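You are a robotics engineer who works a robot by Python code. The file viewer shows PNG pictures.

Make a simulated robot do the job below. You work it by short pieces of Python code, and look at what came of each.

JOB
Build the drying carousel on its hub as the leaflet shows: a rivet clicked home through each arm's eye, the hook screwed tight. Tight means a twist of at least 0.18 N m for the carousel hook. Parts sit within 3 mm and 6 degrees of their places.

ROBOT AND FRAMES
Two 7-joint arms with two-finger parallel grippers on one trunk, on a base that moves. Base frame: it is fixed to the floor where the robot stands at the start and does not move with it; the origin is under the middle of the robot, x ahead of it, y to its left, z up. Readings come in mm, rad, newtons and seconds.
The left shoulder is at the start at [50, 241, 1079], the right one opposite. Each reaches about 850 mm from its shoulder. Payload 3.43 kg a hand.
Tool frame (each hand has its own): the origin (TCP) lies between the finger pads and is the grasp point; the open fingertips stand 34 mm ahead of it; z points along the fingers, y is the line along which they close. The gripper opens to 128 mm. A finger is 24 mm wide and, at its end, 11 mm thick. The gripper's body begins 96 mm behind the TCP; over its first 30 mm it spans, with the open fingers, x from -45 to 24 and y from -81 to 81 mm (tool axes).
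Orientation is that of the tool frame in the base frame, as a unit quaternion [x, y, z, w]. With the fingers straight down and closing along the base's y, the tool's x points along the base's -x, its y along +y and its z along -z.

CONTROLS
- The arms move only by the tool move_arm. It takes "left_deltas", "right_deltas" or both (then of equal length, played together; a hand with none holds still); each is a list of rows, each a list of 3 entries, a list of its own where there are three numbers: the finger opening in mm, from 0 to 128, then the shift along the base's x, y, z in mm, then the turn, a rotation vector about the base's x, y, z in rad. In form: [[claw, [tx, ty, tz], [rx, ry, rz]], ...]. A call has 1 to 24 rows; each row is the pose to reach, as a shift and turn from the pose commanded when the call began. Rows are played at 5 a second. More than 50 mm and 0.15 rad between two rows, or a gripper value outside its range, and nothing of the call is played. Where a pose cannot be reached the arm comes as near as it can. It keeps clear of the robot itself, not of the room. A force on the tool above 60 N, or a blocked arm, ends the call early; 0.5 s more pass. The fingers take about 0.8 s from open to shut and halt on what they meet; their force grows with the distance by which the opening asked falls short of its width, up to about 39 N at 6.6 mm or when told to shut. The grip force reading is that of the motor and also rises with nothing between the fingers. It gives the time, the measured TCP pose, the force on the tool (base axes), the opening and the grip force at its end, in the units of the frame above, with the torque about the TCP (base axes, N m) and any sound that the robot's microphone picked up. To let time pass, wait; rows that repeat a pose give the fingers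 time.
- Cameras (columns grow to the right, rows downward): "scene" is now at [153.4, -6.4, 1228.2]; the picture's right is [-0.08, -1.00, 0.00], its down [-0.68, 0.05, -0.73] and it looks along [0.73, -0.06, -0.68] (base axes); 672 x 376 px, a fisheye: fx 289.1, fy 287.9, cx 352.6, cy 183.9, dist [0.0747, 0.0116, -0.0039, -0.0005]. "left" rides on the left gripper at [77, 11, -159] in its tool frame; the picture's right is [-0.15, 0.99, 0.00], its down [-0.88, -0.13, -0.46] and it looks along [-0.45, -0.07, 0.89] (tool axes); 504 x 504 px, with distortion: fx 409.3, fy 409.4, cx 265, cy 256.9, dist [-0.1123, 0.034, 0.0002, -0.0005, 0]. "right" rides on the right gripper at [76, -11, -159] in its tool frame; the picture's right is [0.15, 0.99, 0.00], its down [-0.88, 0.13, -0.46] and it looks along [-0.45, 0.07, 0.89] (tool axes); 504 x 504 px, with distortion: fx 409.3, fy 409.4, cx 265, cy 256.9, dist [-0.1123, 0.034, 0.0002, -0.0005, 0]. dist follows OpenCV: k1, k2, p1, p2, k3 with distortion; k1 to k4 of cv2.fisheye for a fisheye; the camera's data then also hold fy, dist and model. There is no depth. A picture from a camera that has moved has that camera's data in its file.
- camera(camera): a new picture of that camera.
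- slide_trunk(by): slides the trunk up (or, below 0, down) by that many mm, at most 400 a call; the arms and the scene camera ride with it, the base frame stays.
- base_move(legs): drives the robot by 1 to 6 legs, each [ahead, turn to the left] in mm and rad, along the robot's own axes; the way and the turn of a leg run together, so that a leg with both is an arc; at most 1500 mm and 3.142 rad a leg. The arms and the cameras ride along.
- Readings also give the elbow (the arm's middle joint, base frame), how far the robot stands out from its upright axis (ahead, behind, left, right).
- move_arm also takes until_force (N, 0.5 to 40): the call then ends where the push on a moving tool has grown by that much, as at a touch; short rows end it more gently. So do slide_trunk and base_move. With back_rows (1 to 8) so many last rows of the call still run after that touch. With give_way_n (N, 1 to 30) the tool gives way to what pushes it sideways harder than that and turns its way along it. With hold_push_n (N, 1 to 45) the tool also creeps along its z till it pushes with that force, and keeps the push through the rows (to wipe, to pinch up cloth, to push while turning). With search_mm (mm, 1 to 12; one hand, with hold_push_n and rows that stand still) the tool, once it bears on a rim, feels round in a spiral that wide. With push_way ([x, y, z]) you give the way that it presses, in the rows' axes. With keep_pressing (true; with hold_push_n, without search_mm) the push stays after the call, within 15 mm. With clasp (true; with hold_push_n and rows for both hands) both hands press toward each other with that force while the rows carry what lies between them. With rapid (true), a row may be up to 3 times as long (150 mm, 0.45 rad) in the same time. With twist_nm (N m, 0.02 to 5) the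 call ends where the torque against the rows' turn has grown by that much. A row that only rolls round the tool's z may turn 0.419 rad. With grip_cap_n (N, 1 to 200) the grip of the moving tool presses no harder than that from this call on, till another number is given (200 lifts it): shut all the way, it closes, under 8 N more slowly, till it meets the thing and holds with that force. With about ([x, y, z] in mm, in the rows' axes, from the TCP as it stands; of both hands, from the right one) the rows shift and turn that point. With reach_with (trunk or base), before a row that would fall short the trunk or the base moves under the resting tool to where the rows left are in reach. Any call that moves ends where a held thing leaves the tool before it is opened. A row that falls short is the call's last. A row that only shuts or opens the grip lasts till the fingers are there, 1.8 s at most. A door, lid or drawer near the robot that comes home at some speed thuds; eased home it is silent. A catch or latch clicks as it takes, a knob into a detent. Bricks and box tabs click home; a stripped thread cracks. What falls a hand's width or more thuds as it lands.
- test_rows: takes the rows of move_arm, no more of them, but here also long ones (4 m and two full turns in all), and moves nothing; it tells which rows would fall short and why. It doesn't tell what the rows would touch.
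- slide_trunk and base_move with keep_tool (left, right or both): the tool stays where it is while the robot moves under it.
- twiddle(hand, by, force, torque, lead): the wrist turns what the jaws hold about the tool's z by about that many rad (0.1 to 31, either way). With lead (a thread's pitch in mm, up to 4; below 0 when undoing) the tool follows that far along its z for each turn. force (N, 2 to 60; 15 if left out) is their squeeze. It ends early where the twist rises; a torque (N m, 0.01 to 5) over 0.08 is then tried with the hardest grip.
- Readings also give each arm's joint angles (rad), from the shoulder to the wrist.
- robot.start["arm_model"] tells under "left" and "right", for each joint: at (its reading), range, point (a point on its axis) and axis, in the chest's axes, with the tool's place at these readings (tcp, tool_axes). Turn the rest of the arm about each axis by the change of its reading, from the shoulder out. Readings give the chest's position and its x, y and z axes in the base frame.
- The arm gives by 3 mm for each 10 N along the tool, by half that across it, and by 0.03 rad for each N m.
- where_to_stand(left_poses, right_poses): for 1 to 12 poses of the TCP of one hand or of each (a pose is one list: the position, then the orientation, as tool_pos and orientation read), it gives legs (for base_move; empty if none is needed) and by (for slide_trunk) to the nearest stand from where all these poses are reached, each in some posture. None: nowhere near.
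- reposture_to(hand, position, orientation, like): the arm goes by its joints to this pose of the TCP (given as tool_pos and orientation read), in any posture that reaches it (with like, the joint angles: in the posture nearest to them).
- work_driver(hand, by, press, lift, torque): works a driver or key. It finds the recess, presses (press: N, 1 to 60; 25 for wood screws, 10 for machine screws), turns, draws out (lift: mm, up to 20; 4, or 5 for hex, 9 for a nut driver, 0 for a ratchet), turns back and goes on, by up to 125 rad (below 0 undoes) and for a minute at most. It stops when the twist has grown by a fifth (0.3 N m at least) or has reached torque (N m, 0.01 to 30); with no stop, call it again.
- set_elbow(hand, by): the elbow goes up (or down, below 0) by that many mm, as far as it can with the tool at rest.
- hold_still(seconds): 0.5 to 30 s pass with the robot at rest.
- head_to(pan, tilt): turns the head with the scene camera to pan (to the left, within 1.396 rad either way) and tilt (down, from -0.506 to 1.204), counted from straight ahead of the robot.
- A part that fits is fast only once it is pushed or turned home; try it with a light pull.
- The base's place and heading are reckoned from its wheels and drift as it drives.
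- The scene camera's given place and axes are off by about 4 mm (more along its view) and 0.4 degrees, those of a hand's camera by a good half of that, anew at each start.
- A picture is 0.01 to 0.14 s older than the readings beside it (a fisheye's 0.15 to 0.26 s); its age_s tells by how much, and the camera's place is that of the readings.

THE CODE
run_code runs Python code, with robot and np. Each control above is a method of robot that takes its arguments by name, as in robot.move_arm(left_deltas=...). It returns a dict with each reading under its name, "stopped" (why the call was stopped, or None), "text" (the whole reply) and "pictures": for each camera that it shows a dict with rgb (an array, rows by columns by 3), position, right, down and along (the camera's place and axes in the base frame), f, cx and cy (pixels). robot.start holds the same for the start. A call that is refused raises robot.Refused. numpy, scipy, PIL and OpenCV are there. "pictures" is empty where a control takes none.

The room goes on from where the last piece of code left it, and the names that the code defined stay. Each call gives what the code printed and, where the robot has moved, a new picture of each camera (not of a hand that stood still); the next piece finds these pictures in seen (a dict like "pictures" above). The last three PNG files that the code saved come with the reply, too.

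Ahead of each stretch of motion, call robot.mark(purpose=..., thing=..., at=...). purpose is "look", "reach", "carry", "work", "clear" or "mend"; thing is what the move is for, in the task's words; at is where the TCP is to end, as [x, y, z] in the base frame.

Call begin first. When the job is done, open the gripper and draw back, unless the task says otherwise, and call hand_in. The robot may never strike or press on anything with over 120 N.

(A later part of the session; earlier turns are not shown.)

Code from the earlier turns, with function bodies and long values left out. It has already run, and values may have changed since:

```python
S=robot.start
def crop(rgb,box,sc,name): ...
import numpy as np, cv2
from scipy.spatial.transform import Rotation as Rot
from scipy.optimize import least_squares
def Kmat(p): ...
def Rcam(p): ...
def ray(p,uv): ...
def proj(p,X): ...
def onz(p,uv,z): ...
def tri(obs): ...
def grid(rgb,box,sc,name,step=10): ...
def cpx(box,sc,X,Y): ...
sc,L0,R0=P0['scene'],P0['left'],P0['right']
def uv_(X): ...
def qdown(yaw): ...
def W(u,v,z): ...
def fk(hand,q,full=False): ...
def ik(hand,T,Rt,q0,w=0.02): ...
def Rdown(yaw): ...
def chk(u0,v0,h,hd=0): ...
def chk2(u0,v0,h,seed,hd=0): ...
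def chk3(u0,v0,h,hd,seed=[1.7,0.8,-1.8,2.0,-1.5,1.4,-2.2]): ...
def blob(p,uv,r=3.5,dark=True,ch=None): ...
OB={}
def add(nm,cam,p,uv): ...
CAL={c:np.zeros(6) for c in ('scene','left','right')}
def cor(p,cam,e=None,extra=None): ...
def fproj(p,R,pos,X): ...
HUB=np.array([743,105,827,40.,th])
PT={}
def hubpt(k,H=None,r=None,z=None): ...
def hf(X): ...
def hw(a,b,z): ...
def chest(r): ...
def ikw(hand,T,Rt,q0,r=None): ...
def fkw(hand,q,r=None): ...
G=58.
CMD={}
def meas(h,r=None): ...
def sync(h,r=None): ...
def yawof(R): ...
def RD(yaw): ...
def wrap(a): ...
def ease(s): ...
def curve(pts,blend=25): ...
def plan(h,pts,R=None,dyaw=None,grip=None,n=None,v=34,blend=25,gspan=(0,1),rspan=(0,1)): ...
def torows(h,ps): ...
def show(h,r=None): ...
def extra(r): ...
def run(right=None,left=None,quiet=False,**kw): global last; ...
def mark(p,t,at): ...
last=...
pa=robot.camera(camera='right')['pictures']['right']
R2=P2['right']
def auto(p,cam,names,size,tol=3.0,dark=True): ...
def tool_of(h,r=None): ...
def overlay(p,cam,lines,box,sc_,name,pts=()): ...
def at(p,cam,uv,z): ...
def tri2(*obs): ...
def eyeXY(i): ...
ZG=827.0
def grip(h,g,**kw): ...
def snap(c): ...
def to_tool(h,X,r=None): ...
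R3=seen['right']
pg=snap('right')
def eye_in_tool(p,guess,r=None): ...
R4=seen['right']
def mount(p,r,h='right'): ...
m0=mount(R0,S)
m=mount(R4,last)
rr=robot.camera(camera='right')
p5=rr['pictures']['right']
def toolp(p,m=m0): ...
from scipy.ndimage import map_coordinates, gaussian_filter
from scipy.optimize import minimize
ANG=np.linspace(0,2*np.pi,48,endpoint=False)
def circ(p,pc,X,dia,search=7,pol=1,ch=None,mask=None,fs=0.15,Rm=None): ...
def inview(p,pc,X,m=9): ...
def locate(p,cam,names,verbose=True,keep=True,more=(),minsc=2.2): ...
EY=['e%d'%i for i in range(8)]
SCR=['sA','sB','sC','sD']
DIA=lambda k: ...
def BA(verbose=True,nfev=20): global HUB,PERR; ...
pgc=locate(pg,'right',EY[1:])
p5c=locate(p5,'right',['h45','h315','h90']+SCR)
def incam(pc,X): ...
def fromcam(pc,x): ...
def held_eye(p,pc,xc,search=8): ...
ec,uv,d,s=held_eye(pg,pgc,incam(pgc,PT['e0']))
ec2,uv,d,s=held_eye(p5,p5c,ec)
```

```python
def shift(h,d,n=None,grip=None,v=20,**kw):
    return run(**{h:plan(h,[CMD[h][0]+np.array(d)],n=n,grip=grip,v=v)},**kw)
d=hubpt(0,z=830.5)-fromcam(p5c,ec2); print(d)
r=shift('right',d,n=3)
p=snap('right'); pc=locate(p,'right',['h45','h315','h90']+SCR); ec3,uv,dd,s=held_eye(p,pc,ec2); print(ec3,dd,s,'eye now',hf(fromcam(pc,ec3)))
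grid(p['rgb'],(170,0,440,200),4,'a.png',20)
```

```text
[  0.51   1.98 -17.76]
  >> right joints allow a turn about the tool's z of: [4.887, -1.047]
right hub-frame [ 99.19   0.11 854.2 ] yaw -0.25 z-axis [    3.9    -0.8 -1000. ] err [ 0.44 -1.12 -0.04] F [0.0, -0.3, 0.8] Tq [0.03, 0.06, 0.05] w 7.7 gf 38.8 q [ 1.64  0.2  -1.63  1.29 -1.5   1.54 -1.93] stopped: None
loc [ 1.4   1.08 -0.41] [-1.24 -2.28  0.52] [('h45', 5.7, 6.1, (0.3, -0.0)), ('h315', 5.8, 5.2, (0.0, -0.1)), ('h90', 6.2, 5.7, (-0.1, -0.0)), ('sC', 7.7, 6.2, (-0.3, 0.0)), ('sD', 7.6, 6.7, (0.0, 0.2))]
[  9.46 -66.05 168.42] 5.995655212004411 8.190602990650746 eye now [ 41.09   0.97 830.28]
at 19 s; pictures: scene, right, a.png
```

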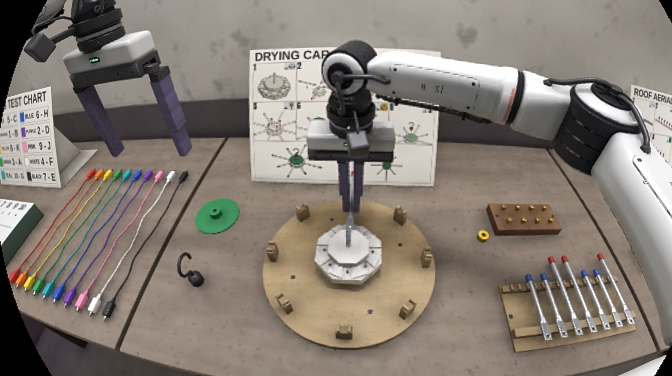

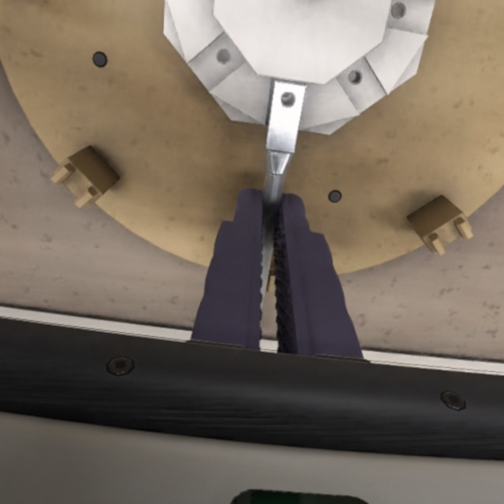

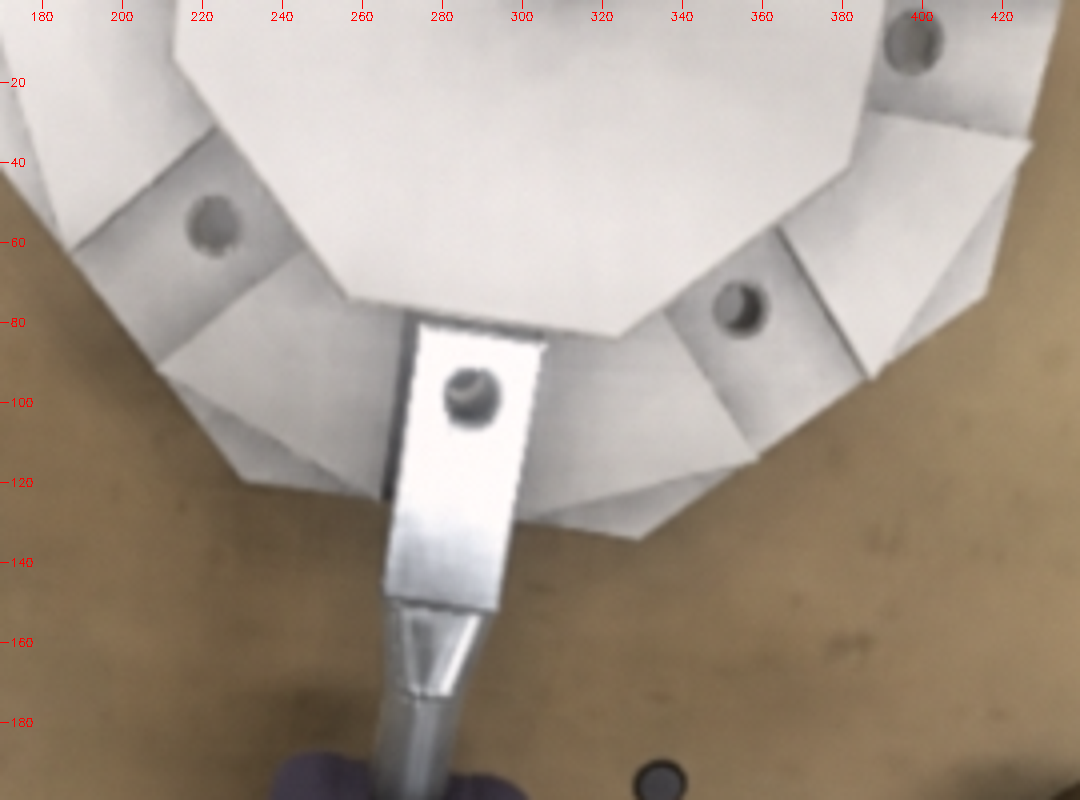

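```python
def rel(h,ds,g=None):
    T,R,g0=CMD[h]; return [(g0 if g is None else g,T+np.array(d,float),R) for d in ds]
d=hubpt(0,z=830.28)-fromcam(pc,ec3); print(d)
r=run(right=rel('right',[d,d+[0,0,-2],d+[0,0,-4],d+[0,0,-5]]),until_force=3)
p=snap('right'); pc=locate(p,'right',['h45','h315','h90']+SCR); ec4,uv,dd,s=held_eye(p,pc,ec2); print(ec4,dd,s,'eye now',hf(fromcam(pc,ec4)))
grid(p['rgb'],(220,50,360,180),7,'a.png',20)
```

```text
[-1.42 -0.46 -0.  ]
  >> right joints allow a turn about the tool's z of: [4.887, -1.047]
  >> stopped in row 4 (right hand): the force on the tool changed by as much as was asked; the commanded pose now lies on the row's line, as far along as the tool got
right hub-frame [ 97.96  -0.83 854.3 ] yaw -0.12 z-axis [    3.9    -0.8 -1000. ] err [ 0.35 -1.06  5.06] F [-0.3, -0.3, 0.6] Tq [0.03, 0.02, -0.01] w 7.7 gf 38.5 q [ 1.64  0.2  -1.63  1.3  -1.5   1.54 -1.93] stopped: stopped in row 4 (right hand): the force on the tool changed by as much as was asked; the commanded pose now lies on the row's line, as far along as the tool got
loc [ 0.42 -0.22 -2.25] [-1.24  0.16  0.04] [('h45', 5.4, 6.3, (0.7, -0.1)), ('h315', 6.1, 5.6, (-0.1, 0.0)), ('h90', 6.2, 5.4, (-0.2, 0.1)), ('sC', 7.8, 6.2, (-0.1, -0.1)), ('sD', 7.7, 6.7, (0.0, 0.0))]
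[  9.35 -65.99 168.45] 6.034755199098578 8.371132005857477 eye now [ 40.47   0.88 829.89]
at 20 s; pictures: scene, a.png
```

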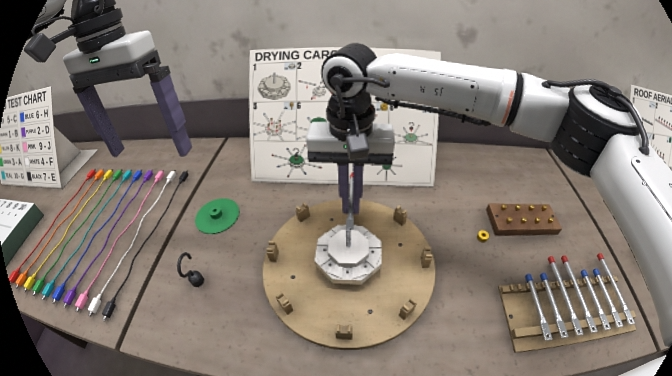

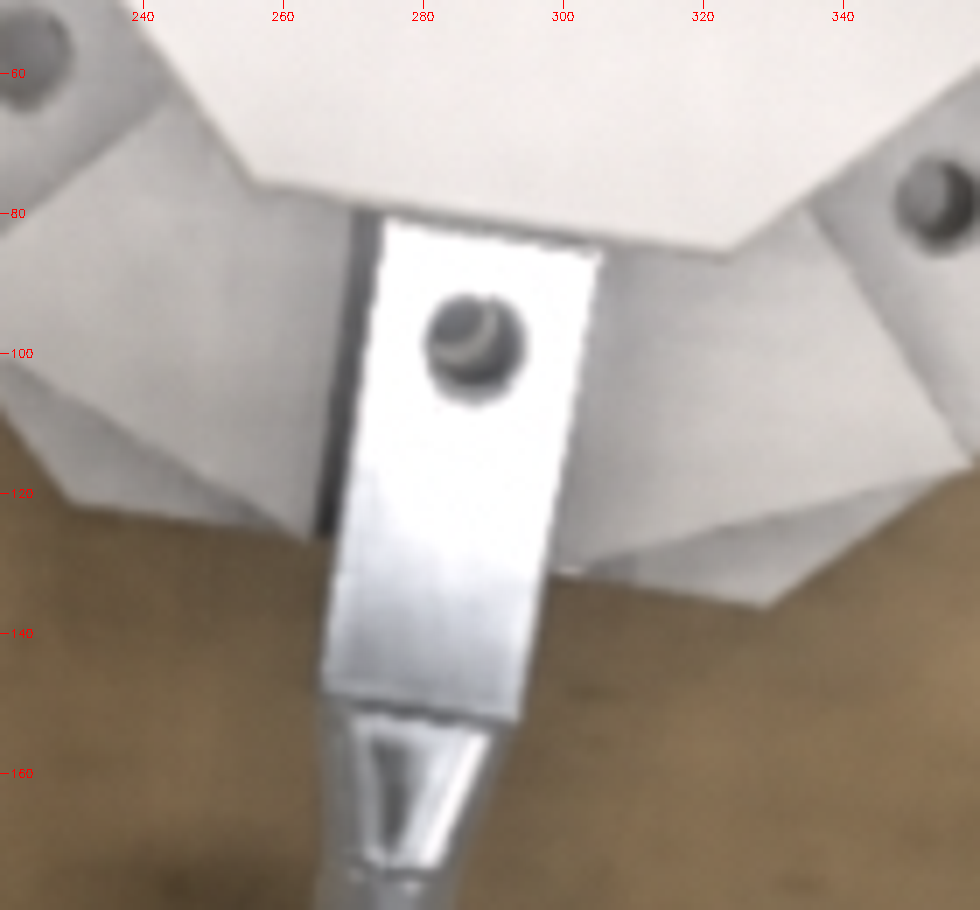

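```python
CMD['right'][0]=CMD['right'][0]+[0,0,4.9]
def hd_(a,b,z=0.): return hw(a,b,z)-hw(0,0,0)
r=run(right=rel('right',[hd_(-0.4,-1.0,0.3)]*2))
p=snap('right'); pc=locate(p,'right',['h315','h90']+SCR); ec4,uv,dd,s=held_eye(p,pc,ec2); print(ec4,dd,s,'eye now',hf(fromcam(pc,ec4)))
grid(p['rgb'],(220,50,360,180),7,'a.png',20)
```

```text
>> right joints allow a turn about the tool's z of: [4.887, -1.047]
right hub-frame [ 96.68   0.16 853.9 ] yaw -0.25 z-axis [    3.9    -0.8 -1000. ] err [ 0.31  1.11 -0.54] F [0.2, -0.1, 0.2] Tq [0.0, 0.03, 0.03] w 7.7 gf 38.9 q [ 1.64  0.2  -1.63  1.31 -1.5   1.54 -1.92] stopped: None
loc [ 0.23  0.48 -1.19] [-1.09  0.82  0.18] [('h315', 5.9, 5.4, (0.3, 0.2)), ('h90', 6.0, 5.1, (-0.2, -0.1)), ('sC', 7.8, 5.9, (0.1, 0.0)), ('sD', 7.6, 6.8, (-0.1, -0.2))]
[  9.36 -65.97 168.46] 6.085132595844334 8.29518564830835 eye now [ 39.49   0.82 829.65]
at 20 s; pictures: scene, a.png
```

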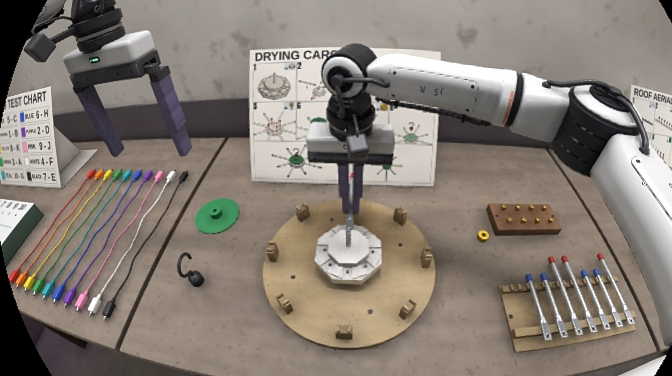

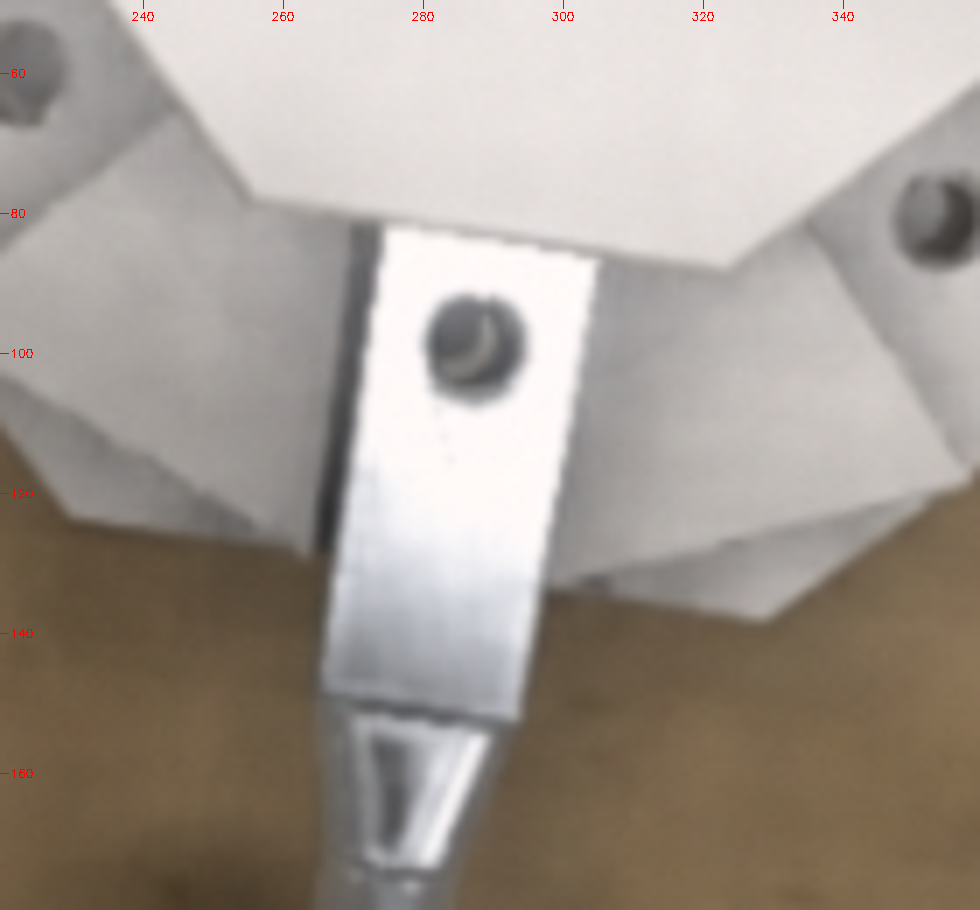

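```python
r=run(right=rel('right',[hd_(0.5,-0.9,0.0)]*2))
p=snap('right'); pc=locate(p,'right',['h315','h90']+SCR); ec4,uv,dd,s=held_eye(p,pc,ec2); print(ec4,dd,s,'eye now',hf(fromcam(pc,ec4)))
grid(p['rgb'],(220,50,360,180),7,'a.png',20)
```

```text
>> right joints allow a turn about the tool's z of: [4.887, -1.047]
right hub-frame [ 96.67  -1.91 854.3 ] yaw -0.25 z-axis [    3.9    -0.8 -1000. ] err [-0.61  0.24 -0.14] F [0.0, -0.8, -0.3] Tq [-0.03, -0.05, -0.02] w 7.7 gf 39.2 q [ 1.64  0.21 -1.63  1.31 -1.5   1.54 -1.92] stopped: None
loc [ 1.02  0.3  -0.24] [-0.9   0.91  2.  ] [('h315', 6.0, 5.8, (0.2, 0.4)), ('h90', 5.9, 5.2, (-0.2, -0.2)), ('sC', 7.7, 6.0, (0.1, 0.0)), ('sD', 7.6, 6.8, (-0.1, -0.2))]
[  9.42 -65.96 168.46] 6.1420137761814315 8.296793811819338 eye now [ 39.53  -0.58 829.52]
at 21 s; pictures: scene, a.png
```

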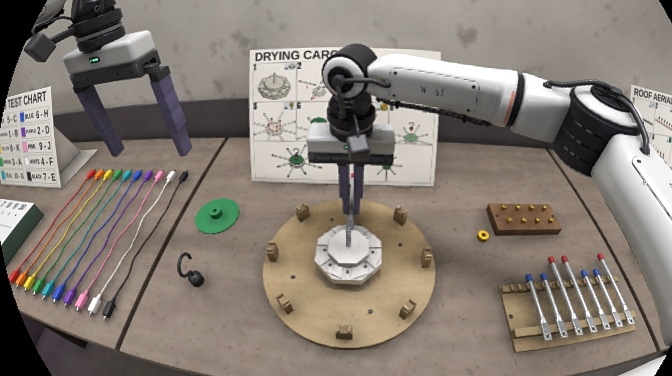

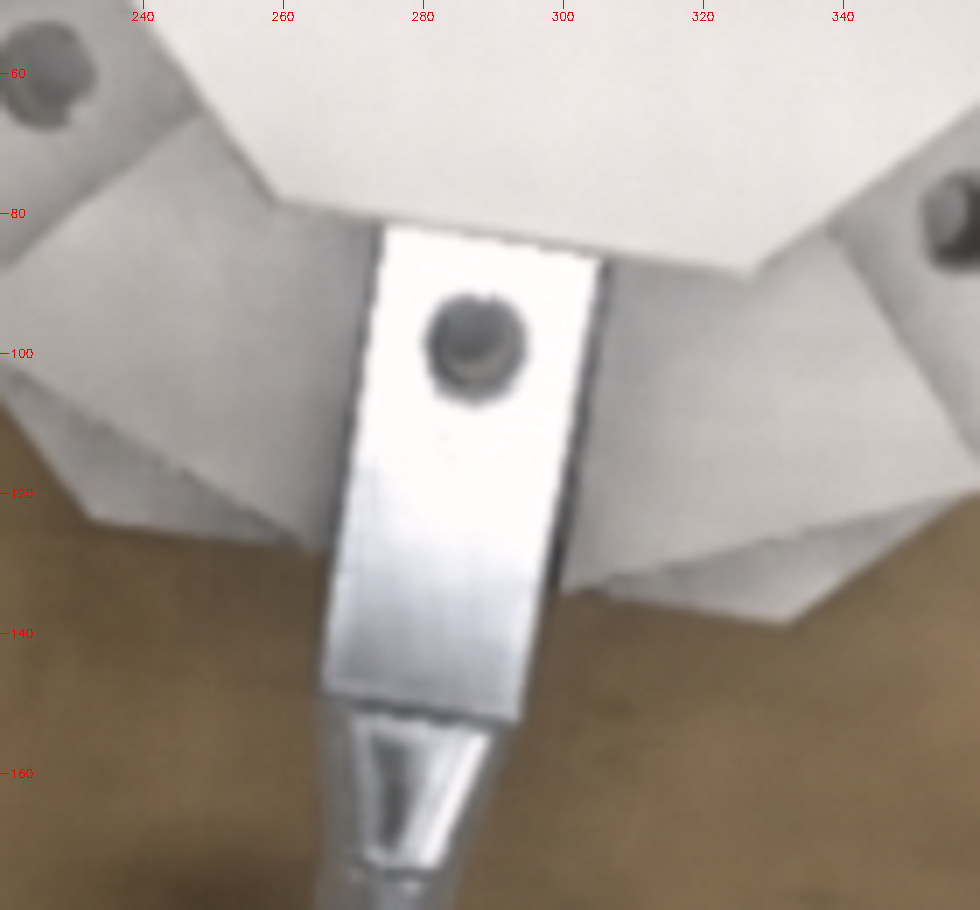

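```python
def after_stop(h,r,ps):
    """re-seat the commanded pose on the row's line after a force stop"""
    if r['stopped']:
        T,_=meas(h,r); c=CMD[h][0].copy(); c[2]=T[2]; CMD[h][0]=c
ps=rel('right',[hd_(0.2,0.2,-1.5),hd_(0.4,0.3,-3),hd_(0.4,0.3,-4.2),hd_(0.4,0.3,-5.2)])
r=run(right=ps,until_force=3); after_stop('right',r,ps)
p=snap('right'); pc=locate(p,'right',['h315','h90']+SCR); ec4,uv,dd,s=held_eye(p,pc,ec2); print(ec4,dd,s,'eye now',hf(fromcam(pc,ec4)))
grid(p['rgb'],(220,50,360,180),7,'a.png',20)
```

```text
>> right joints allow a turn about the tool's z of: [4.887, -1.047]
  >> stopped in row 4 (right hand): the force on the tool changed by as much as was asked; the commanded pose now lies on the row's line, as far along as the tool got
right hub-frame [ 97.74  -1.35 852.3 ] yaw -0.00 z-axis [    3.9    -0.8 -1000. ] err [0.1  0.21 3.06] F [0.4, 1.9, 0.5] Tq [0.06, -0.04, 0.07] w 7.7 gf 38.8 q [ 1.63  0.21 -1.63  1.31 -1.5   1.54 -1.93] stopped: stopped in row 4 (right hand): the force on the tool changed by as much as was asked; the commanded pose now lies on the row's line, as far along as the tool got
loc [1.83 1.51 0.07] [1.11 1.9  0.18] [('h315', 6.0, 5.7, (0.1, 0.5)), ('h90', 6.2, 5.5, (0.1, -0.2)), ('sC', 7.7, 6.2, (-0.2, -0.1)), ('sD', 7.6, 6.8, (-0.0, -0.1))]
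[  9.38 -65.97 168.45] 6.097946351391901 8.271095616457272 eye now [ 40.98  -0.48 827.47]
at 22 s; pictures: scene, a.png
```

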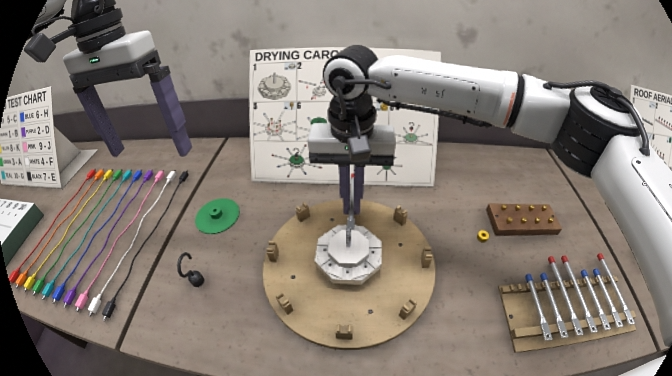

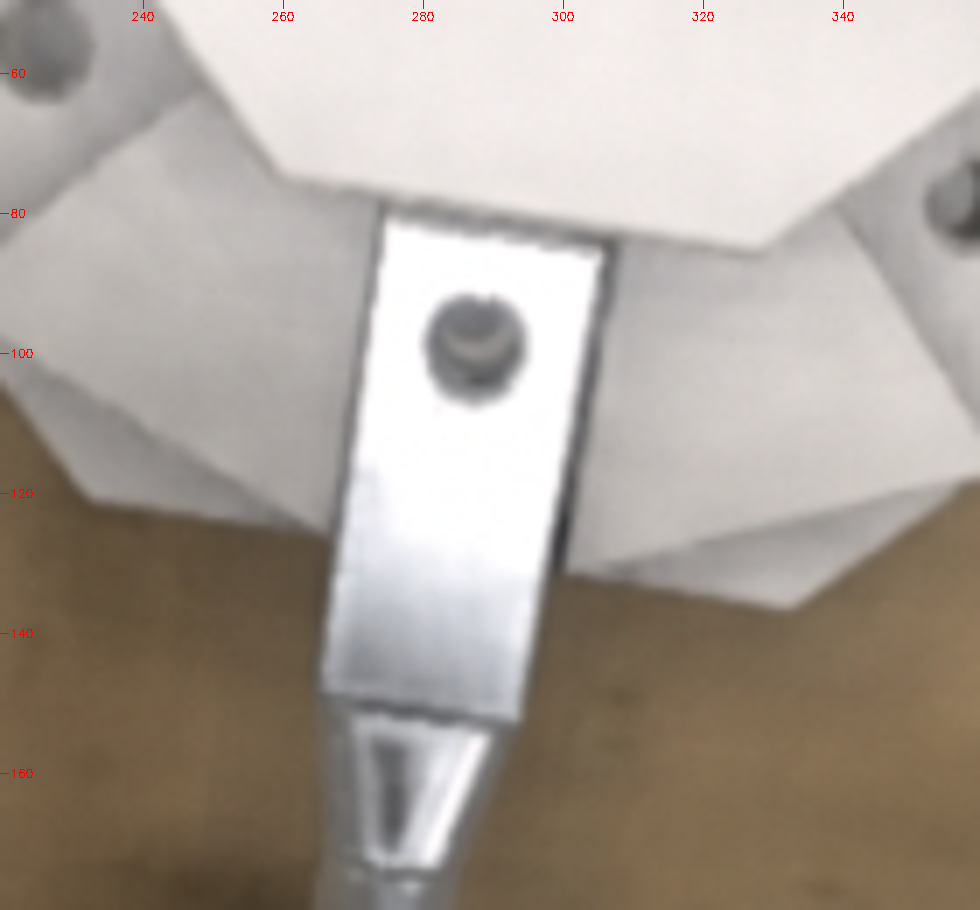

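```python
r=run(right=rel('right',[hd_(-0.9,0.35,0.0)]*2))
p=snap('right'); pc=locate(p,'right',['h315','h90']+SCR); ec4,uv,dd,s=held_eye(p,pc,ec2); print(ec4,dd,s,'eye now',hf(fromcam(pc,ec4)))
grid(p['rgb'],(220,50,360,180),7,'a.png',20)
```

```text
>> right joints allow a turn about the tool's z of: [4.887, -1.047]
right hub-frame [ 97.03  -0.68 851.  ] yaw -0.00 z-axis [    3.9    -0.8 -1000. ] err [ 0.4   0.45 -1.3 ] F [1.2, 1.1, 1.4] Tq [0.0, -0.02, 0.08] w 7.7 gf 38.9 q [ 1.63  0.21 -1.63  1.31 -1.5   1.54 -1.93] stopped: None
loc [-0.38 -0.2   0.01] [-0.51  1.46  1.03] [('h315', 6.0, 5.7, (0.1, 0.5)), ('h90', 6.1, 5.5, (-0.0, -0.3)), ('sC', 7.7, 6.0, (-0.1, 0.1)), ('sD', 7.6, 6.7, (0.0, -0.2))]
[  9.4  -65.99 168.44] 6.087322407536936 8.279330413289877 eye now [ 40.4   -0.39 827.38]
at 22 s; pictures: scene, a.png
```

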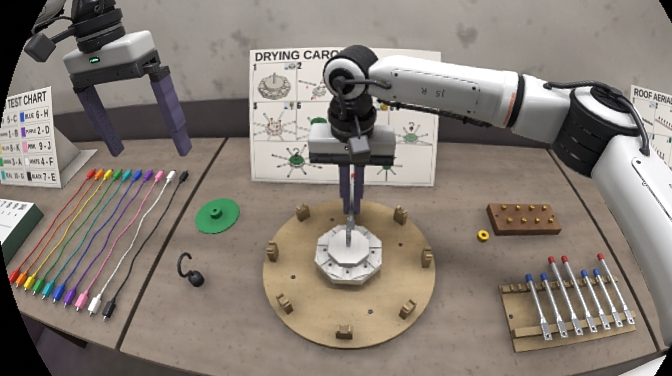

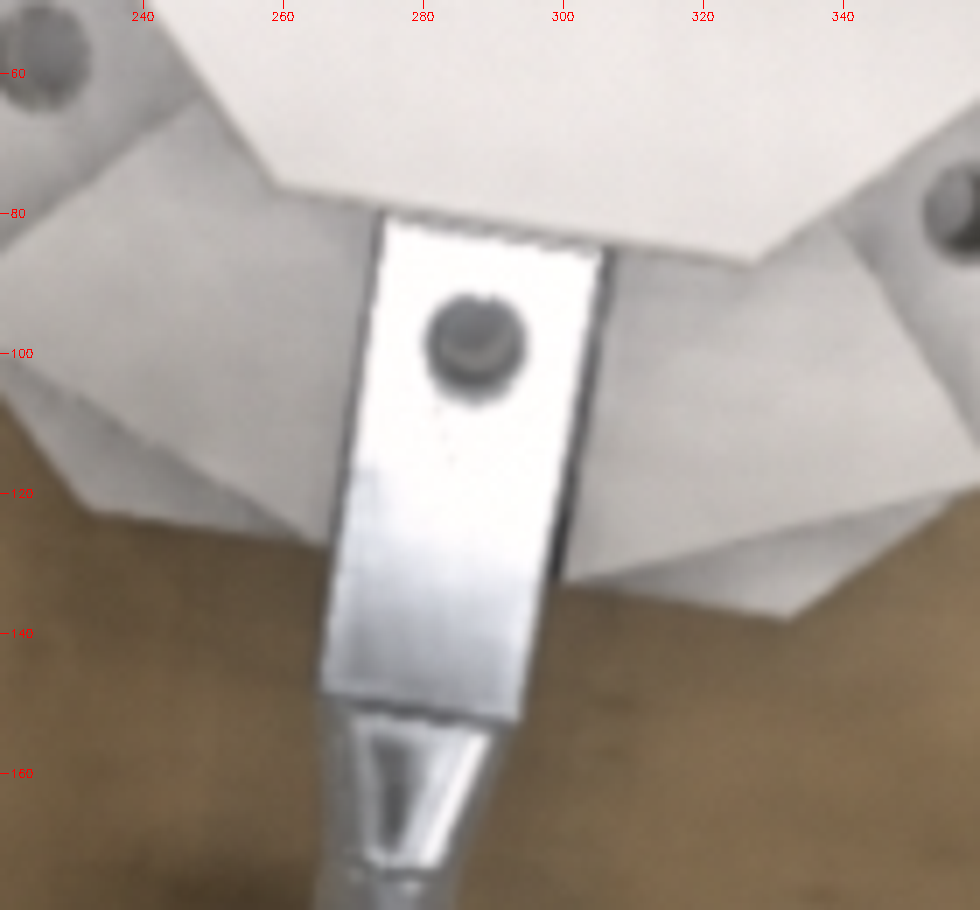

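```python
pc_seat=pc; ZSEAT=fromcam(pc,ec4)[2]
mark('clear','first long arm',CMD['right'][0]+[0,0,35])
r=grip('right',19,quiet=True)
p=snap('right'); pc=locate(p,'right',['h315','h90']+SCR)
uv,dd,s=circ(p,pc,hubpt(0,z=826.8),5.7); print('eye after release',hf(onz(pc,uv,826.8)),dd,s)
grid(p['rgb'],(220,50,360,180),6,'a.png',20)
def pick_arm(i,dyaw=None,zt=888):
    e=eyeXY(i); Tg=hw(e[0]+G,e[1],ZG); T0=CMD['right'][0]
    mark('reach','next arm in the rack',Tg)
    ps=plan('right',[np.r_[T0[:2],zt],np.r_[Tg[:2],zt-8],Tg+[0,0,18]],R=RD(HUB[4]),dyaw=dyaw,grip=19,blend=35,rspan=(0.1,1) if dyaw else (0,1))
    ps+=[(19,Tg+[0,0,7],ps[-1][2]),(19,Tg,ps[-1][2])]
    return run(right=ps)
r=pick_arm(3)
```

```text
loc [ 1.21 -0.06  0.  ] [-0.74  1.77 -0.55] [('h315', 6.1, 6.2, (0.1, 0.5)), ('h90', 6.2, 5.9, (0.0, -0.2)), ('sC', 7.7, 6.1, (-0.1, -0.0)), ('sD', 7.6, 7.0, (-0.0, -0.2))]
eye after release [ 39.42  -0.28 826.8 ] 5.924922376209814 7.8673652917469035
  >> right joints allow a turn about the tool's z of: [5.236, -0.524]
right hub-frame [ -92.29 -383.99  827.4 ] yaw -0.00 z-axis [   -2.      0.4 -1000. ] err [-0.33  0.26  0.4 ] F [-0.3, -0.2, 0.7] Tq [0.0, 0.02, 0.02] w 19.3 gf 0.1 q [ 1.57  1.7  -1.62  2.34 -1.6   1.54 -2.38] stopped: None
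at 27 s; pictures: scene, right, a.png
```

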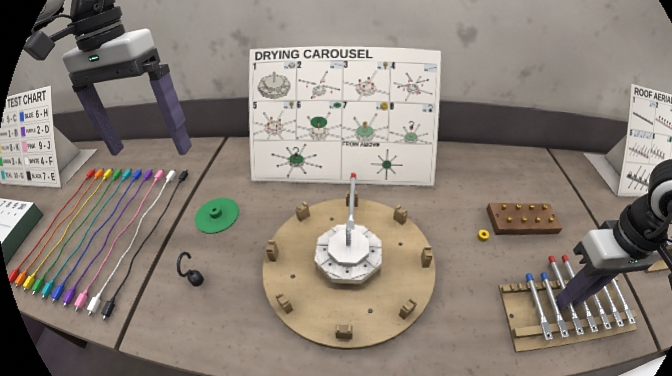

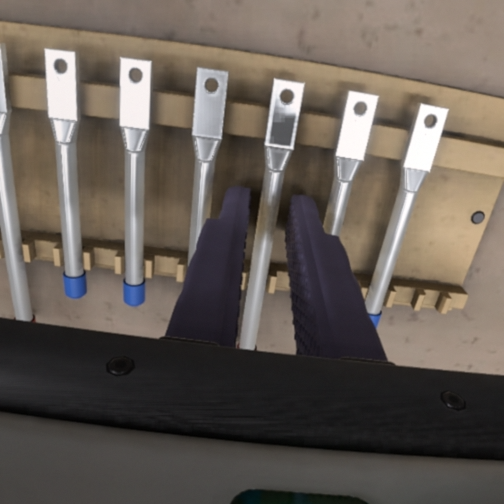

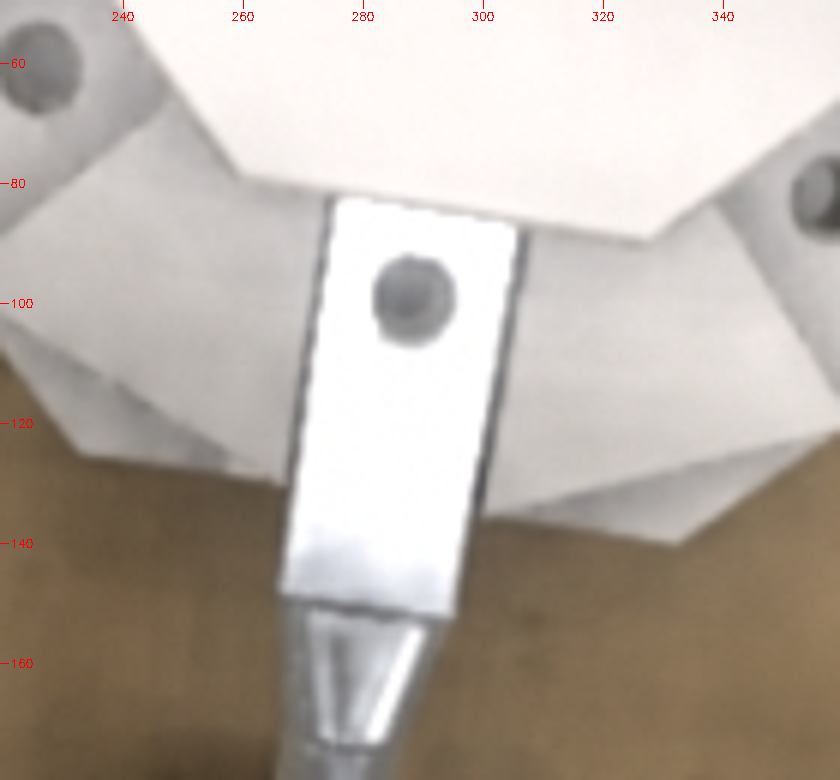

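```python
FREEH=set(range(0,360,45))-{0}; INRACK=set(range(1,8))
def sf(k,X):
    a=np.radians(k); h=hf(X); return np.array([h[0]*np.cos(a)+h[1]*np.sin(a),-h[0]*np.sin(a)+h[1]*np.cos(a),h[2]])
def sw(k,r,t,z):
    a=np.radians(k); return hw(r*np.cos(a)-t*np.sin(a),r*np.sin(a)+t*np.cos(a),z)
def sd_(k,r,t,z=0.): return sw(k,r,t,z)-sw(k,0,0,0)
def take_arm(i):
    global EC
    grip('right',0,quiet=True); show('right')
    INRACK.discard(i)
    p=snap('right'); pc=locate(p,'right',['e%d'%j for j in INRACK]+['rs1'],keep=False)
    EC,uv,d,s=held_eye(p,pc,incam(pc,PT['e%d'%i])); print('eye in cam',EC,round(d,2),round(s,1),hf(fromcam(pc,EC))-hf(PT['e%d'%i]))
def eye_tool():
    # nominal mount + fitted error
    R=m0[1]; pos=np.array([76,-11,-159.])+R@CAL['right'][:3]; return pos+R@Rot.from_rotvec(CAL['right'][3:]).as_matrix()@EC
def look_eye(k,save=None):
    global EC,PC
    p=snap('right'); PC=locate(p,'right',['h%d'%j for j in FREEH if j!=k]+SCR,keep=True,verbose=True)
    EC,uv,d,s=held_eye(p,PC,EC,4); e=sf(k,fromcam(PC,EC)); print('EYE',e-[40,0,0],round(d,2),round(s,1))
    if save: grid(p['rgb'],(200,30,380,180),5.5,save,20)
    return e-[40,0,0]
def carry_arm(k,dyaw,name,via=(),zt=888):
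    et=eye_tool(); R=RD(HUB[4]+np.radians(k)); print('eye in tool',et)
    Tg=sw(k,42,0,840)-R.apply(et); T0=CMD['right'][0]
    mark('carry',name,sw(k,40,0,827)-R.apply(et))
    ps=plan('right',[np.r_[T0[:2],zt]]+list(via)+[np.r_[Tg[:2],zt],Tg+[0,0,8]],R=R,dyaw=dyaw,blend=35,rspan=(0.15,1) if abs(dyaw)<2 else (0.08,1))
    ps+=[(0,Tg+[0,0,3],R),(0,Tg,R)]
    return ps
take_arm(3)
r=run(right=carry_arm(270,-np.pi/2,'second long arm'))
e=look_eye(270,'a.png')
```

```text
right hub-frame [ -92.26 -384.08  827.3 ] yaw -0.12 z-axis [   -3.9     0.8 -1000. ] err [-0.33  0.16  0.3 ] F [-0.4, 0.5, -1.5] Tq [0.0, 0.03, -0.04] w 7.4 gf 39.0 q [ 1.57  1.7  -1.62  2.34 -1.6   1.54 -2.38] stopped: None
loc [ 0.96  0.72 -0.07] [-0.42 -0.6  -0.18] [('e1', 5.7, 8.8, (0.2, -0.1)), ('e2', 5.7, 8.4, (-0.1, -0.0)), ('e4', 5.7, 7.7, (0.1, 0.2)), ('e5', 5.9, 8.9, (0.0, -0.0)), ('e6', 5.8, 8.8, (-0.1, -0.0)), ('rs1', 7.7, 7.7, (-0.1, 0.1))]
eye in cam [  9.64 -67.77 169.71] 5.87 8.7 [0.02 0.47 0.03]
eye in tool [58.76  1.01 25.67]
  >> right joints allow a turn about the tool's z of: [3.142, -2.793]
right hub-frame [   0.51 -102.19  864.6 ] yaw -90.20 z-axis [   -4.4    -0.6 -1000. ] err [ 0.86 -1.91 -1.07] F [-0.4, 0.5, 0.0] Tq [-0.01, 0.0, 0.0] w 7.4 gf 39.1 q [ 1.69  0.61 -1.64  1.94 -1.48  1.54 -0.12] stopped: None
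loc [-0.67  0.03 -0.57] [-0.8   8.61 -1.62] [('h225', 5.6, 4.6, (0.3, -0.2)), ('h315', 5.9, 6.2, (0.1, -0.0)), ('sA', 7.6, 7.5, (-0.1, 0.2)), ('sD', 7.7, 6.8, (-0.4, 0.0))]
EYE [  3.34  -1.37 839.18] 6.08 7.4
at 31 s; pictures: scene, right, a.png
```

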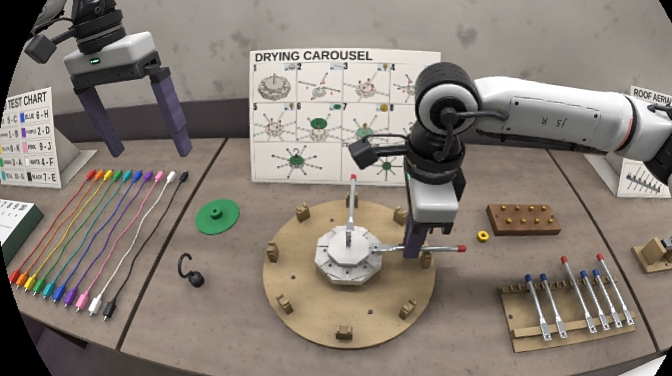

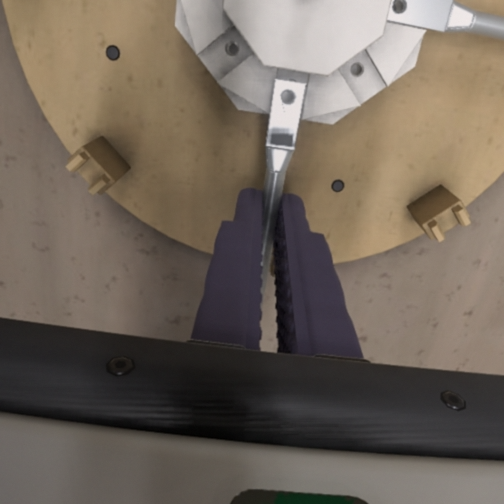

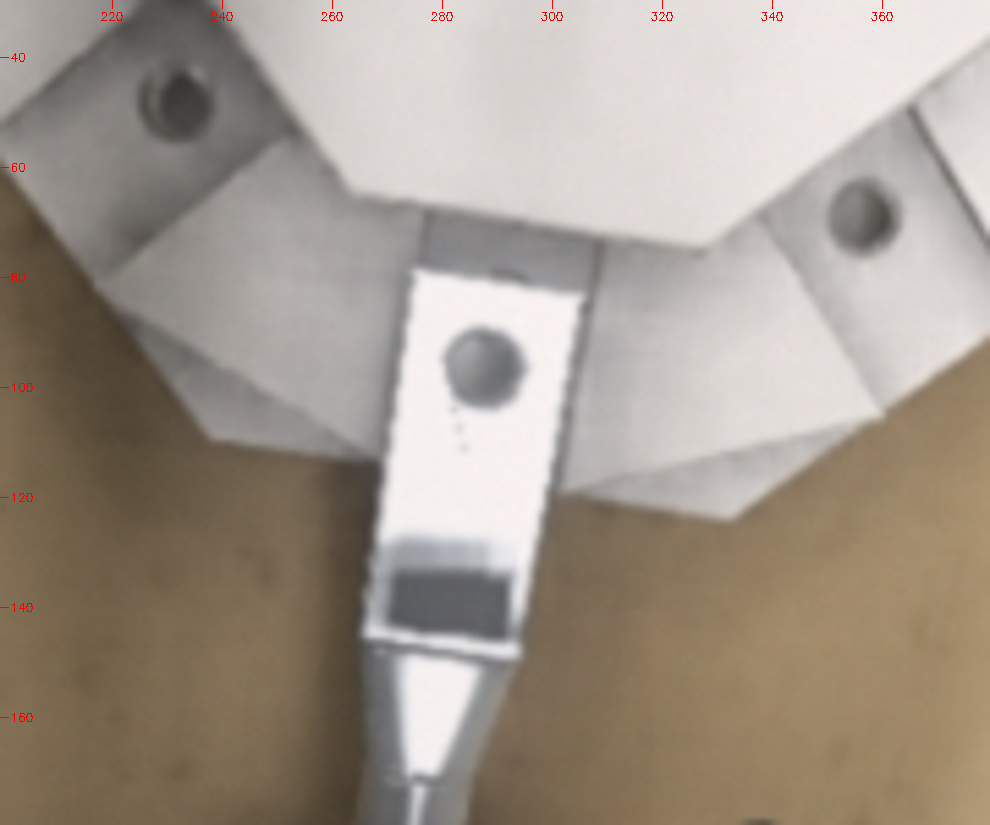

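```python
BA(False)
pgc=None
e=look_eye(270); print(eye_tool())
for k in ('e0','e7','r0','wash','stud'): print(k,hf(PT[k]))
```

```text
scene [-1.83  1.53 -3.68] [-0.03 -0.12 -0.12] sd [1.39 1.88 1.58] [0.17 0.14 0.13]
left [-1.02  1.97 -0.88] [-0.14 -0.04 -0.21] sd [1.19 1.44 1.51] [0.13 0.12 0.12]
right [-0.69  1.14  3.82] [-0.2  -0.08 -0.01] sd [0.67 0.98 1.51] [0.1  0.09 0.1 ]
hub [745.68 104.08 823.98  39.94] -22.560894730055352 sd [0.64 0.63 1.68 0.06] eye z 801.5218902336404
loc [ 0.14  0.11 -0.04] [-0.44  4.01 -2.29] [('h225', 5.6, 4.6, (0.3, -0.3)), ('h315', 5.9, 6.1, (-0.1, 0.1)), ('sA', 7.6, 7.4, (-0.1, 0.2)), ('sD', 7.7, 6.7, (-0.1, 0.0))]
EYE [  3.34  -1.42 839.6 ] 6.07 7.3
[57.15  0.46 25.8 ]
e0 [-149.28 -288.12  801.52]
e7 [-148.81 -512.07  801.52]
r0 [  88.67 -319.24  807.86]
wash [  64.18 -260.87  790.34]
stud [ -0.22   0.55 883.15]
at 31 s; pictures: none, as the robot has not moved
```

```python
def lower_eye(k,e,z,n=3):
    d=sd_(k,-e[0],-e[1],0); dz=z-e[2]
    rows=[d*0.7+[0,0,dz*0.3],d+[0,0,dz*0.7],d+[0,0,dz]] if n==3 else [d+[0,0,dz*0.25],d+[0,0,dz*0.7],d+[0,0,dz],d+[0,0,dz]]
    return run(right=rel('right',rows))
r=lower_eye(270,e,831.5); e=look_eye(270,'a.png')
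```

```text
>> right joints allow a turn about the tool's z of: [3.142, -2.793]
right hub-frame [ -0.38 -97.81 857.  ] yaw -90.03 z-axis [   -3.3    -2.2 -1000. ] err [-0.23 -1.15 -0.57] F [-0.8, -0.2, 0.1] Tq [0.01, 0.01, 0.0] w 7.4 gf 39.1 q [ 1.68  0.6  -1.65  1.94 -1.49  1.53 -0.12] stopped: None
loc [-0.19 -0.24  1.21] [ 0.3   3.16 -3.21] [('h225', 6.0, 4.5, (0.1, 0.0)), ('h315', 5.9, 6.2, (0.1, -0.1)), ('sA', 7.5, 7.6, (-0.1, -0.0)), ('sD', 7.7, 6.8, (-0.2, 0.0))]
EYE [  0.38  -0.68 832.05] 6.1 7.5
at 32 s; pictures: scene, right, a.png
```

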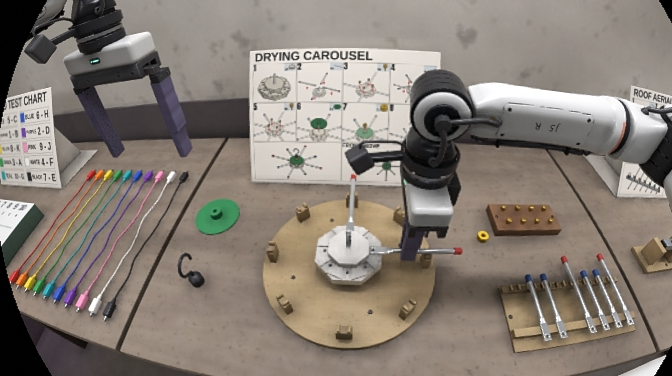

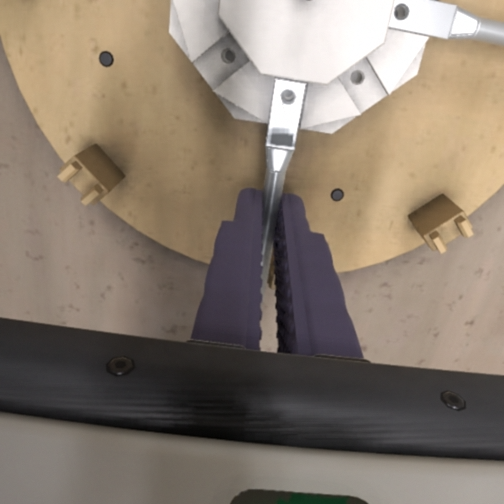

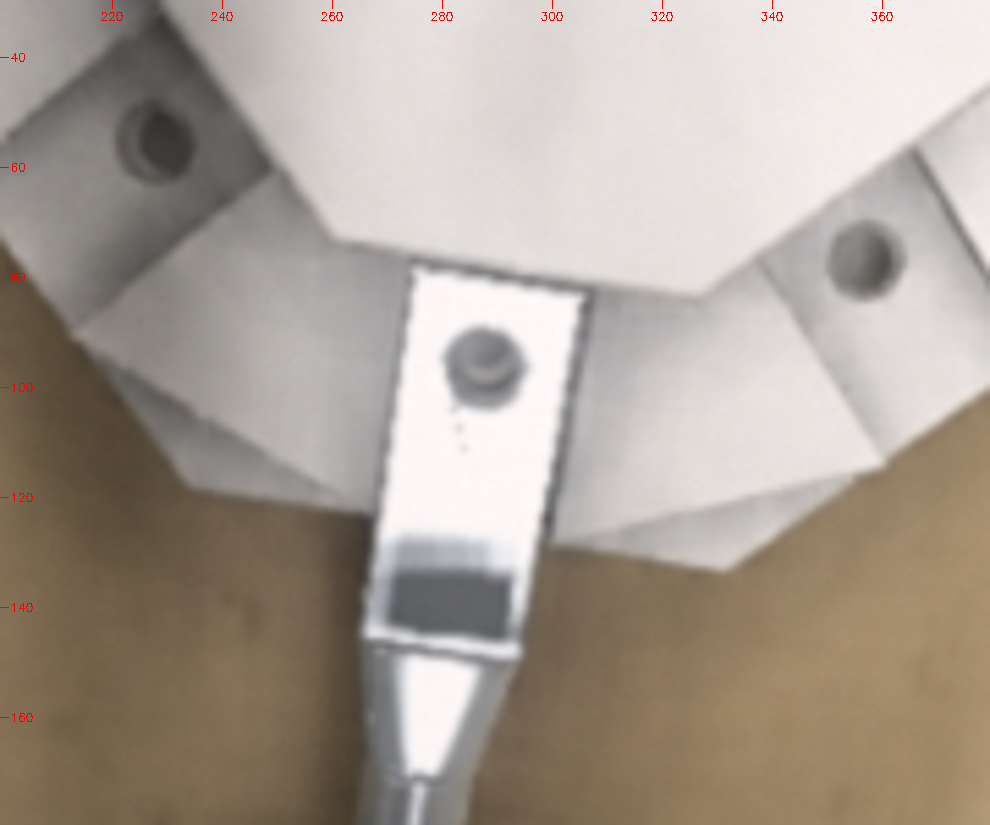

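```python
def seat_eye(k,e,z=827.8):
    d=sd_(k,-e[0],-e[1],0); dz=z-e[2]
    ps=rel('right',[d+[0,0,dz*0.15],d+[0,0,dz*0.45],d+[0,0,dz*0.8],d+[0,0,dz]])
    r=run(right=ps,until_force=4); after_stop('right',r,ps); return r
r=seat_eye(270,e); e=look_eye(270,'a.png')
```

```text
>> right joints allow a turn about the tool's z of: [3.142, -2.793]
right hub-frame [ -1.23 -96.54 852.3 ] yaw -90.03 z-axis [   -2.2    -3.9 -1000. ] err [-1.31  0.26 -1.02] F [0.2, -0.1, 0.3] Tq [-0.01, -0.03, -0.01] w 7.4 gf 39.2 q [ 1.67  0.6  -1.65  1.94 -1.5   1.52 -0.12] stopped: None
loc [0.51 0.6  0.25] [ 2.28  5.75 -0.2 ] [('h225', 5.7, 3.7, (0.3, 0.4)), ('h315', 5.4, 6.2, (0.1, -0.5)), ('sA', 7.6, 7.5, (-0.2, -0.1)), ('sD', 7.7, 6.5, (-0.3, 0.1))]
EYE [ -0.36   0.07 827.17] 6.17 7.2
at 34 s; pictures: scene, right, a.png
```

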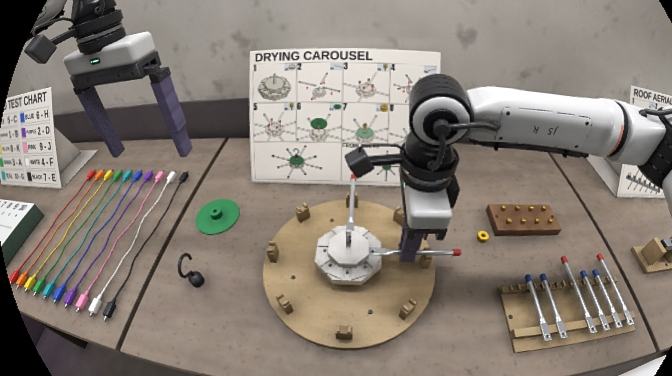

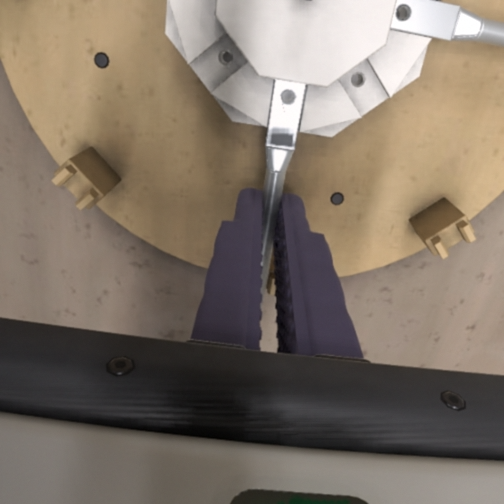

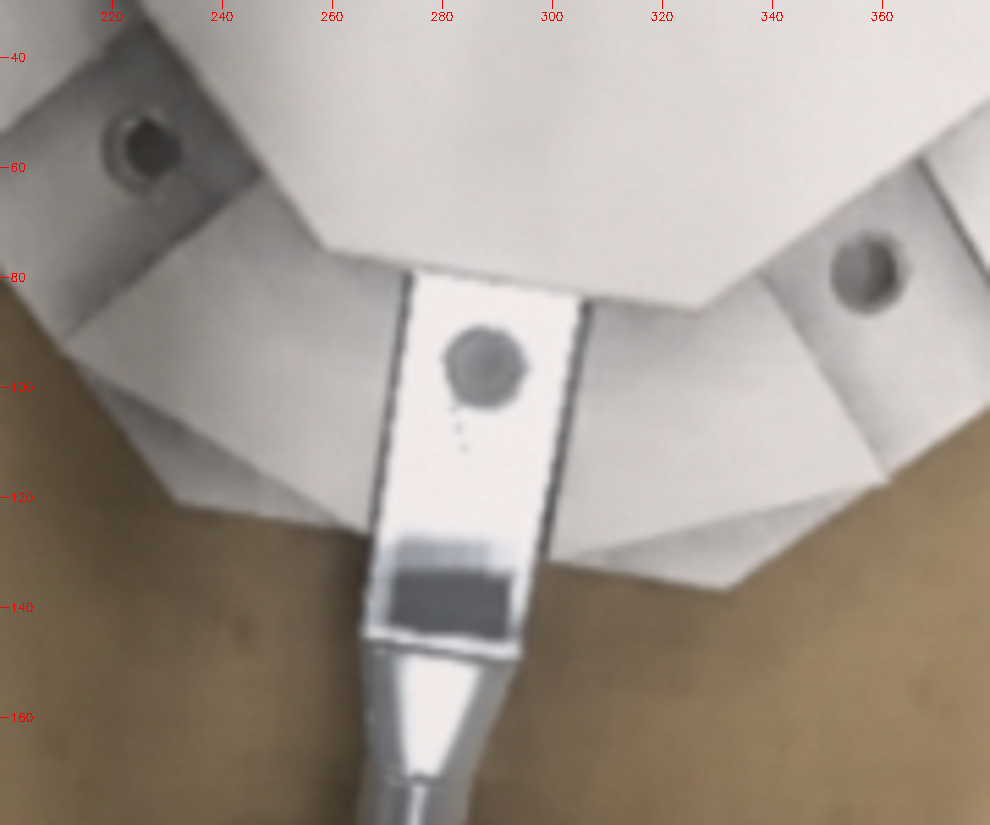

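```python
EYEPOS={0:np.array([-0.58,-0.28])}
def release_arm(k,name):
    mark('clear',name,CMD['right'][0]+[0,0,35])
    grip('right',19,quiet=True); FREEH.discard(k)
    p=snap('right'); pc=locate(p,'right',['h%d'%j for j in FREEH]+SCR,verbose=False)
    uv,dd,s=circ(p,pc,hubpt(k,z=HUB[2]+3.1),5.7,4); e=sf(k,onz(pc,uv,HUB[2]+3.1))-[40,0,0]; print('eye after release',e,round(dd,2),round(s,1)); EYEPOS[k]=e[:2]
    grid(p['rgb'],(200,30,380,180),4,'rel.png',20); return e
e=release_arm(270,'second long arm')
r=pick_arm(4,dyaw=np.pi/2)
assert not r['stopped'] and np.abs(meas('right')[0]-CMD['right'][0]).max()<3.5
take_arm(4)
assert 6<last['right_grip_width']<9
ps=carry_arm(180,-np.pi,'third long arm'); print(len(ps))
r=run(right=ps)
e=look_eye(180,'a.png')
```

```text
eye after release [ -0.29   0.09 827.08] 6.21 7.5
  >> right joints allow a turn about the tool's z of: [5.411, -0.349]
right hub-frame [ -90.68 -415.57  825.8 ] yaw -0.17 z-axis [   -0.4    -2.  -1000. ] err [ 0.45  0.42 -1.2 ] F [-0.1, -0.6, -0.8] Tq [0.01, -0.03, 0.03] w 19.5 gf 0.0 q [ 1.62  1.77 -1.66  2.29 -1.61  1.55 -2.51] stopped: None
right hub-frame [ -91.62 -415.64  826.6 ] yaw -0.17 z-axis [   -0.4    -2.  -1000. ] err [-0.45  0.72 -0.4 ] F [-0.1, 0.1, 0.1] Tq [-0.03, -0.03, -0.01] w 7.4 gf 39.0 q [ 1.62  1.77 -1.66  2.29 -1.61  1.55 -2.51] stopped: None
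loc [ 0.54 -0.17 -1.48] [ 0.06 -0.59  0.37] [('e2', 5.8, 8.4, (-0.0, -0.1)), ('e5', 5.9, 7.8, (0.1, 0.1)), ('e6', 6.0, 8.1, (-0.1, -0.0)), ('e7', 5.9, 8.3, (0.1, -0.1))]
eye in cam [  9.83 -68.6  169.28] 5.9 8.5 [0.09 0.2  0.02]
eye in tool [58.19  0.67 25.79]
27
  >> right joints allow a turn about the tool's z of: [2.967, -2.967]
  >> right joints allow a turn about the tool's z of: [2.094, -4.887]
right hub-frame [-100.18    0.09  865.8 ] yaw -179.92 z-axis [   -0.4    -2.  -1000. ] err [-0.21 -0.53  0.01] F [-0.6, 0.5, -0.7] Tq [-0.01, 0.0, 0.03] w 7.4 gf 39.3 q [ 1.8   0.25 -1.69  2.02 -1.4   1.42  1.85] stopped: None
loc [-0.39 -0.43  0.43] [ 2.36  3.19 -1.28] [('h225', 5.5, 6.4, (0.0, -0.2)), ('h135', 5.9, 5.4, (0.2, -0.1)), ('sA', 7.7, 7.5, (-0.2, 0.2)), ('sB', 7.7, 7.5, (-0.0, 0.1))]
EYE [  2.25  -0.74 841.12] 6.06 8.4
at 45 s; pictures: scene, right, rel.png, a.png
```

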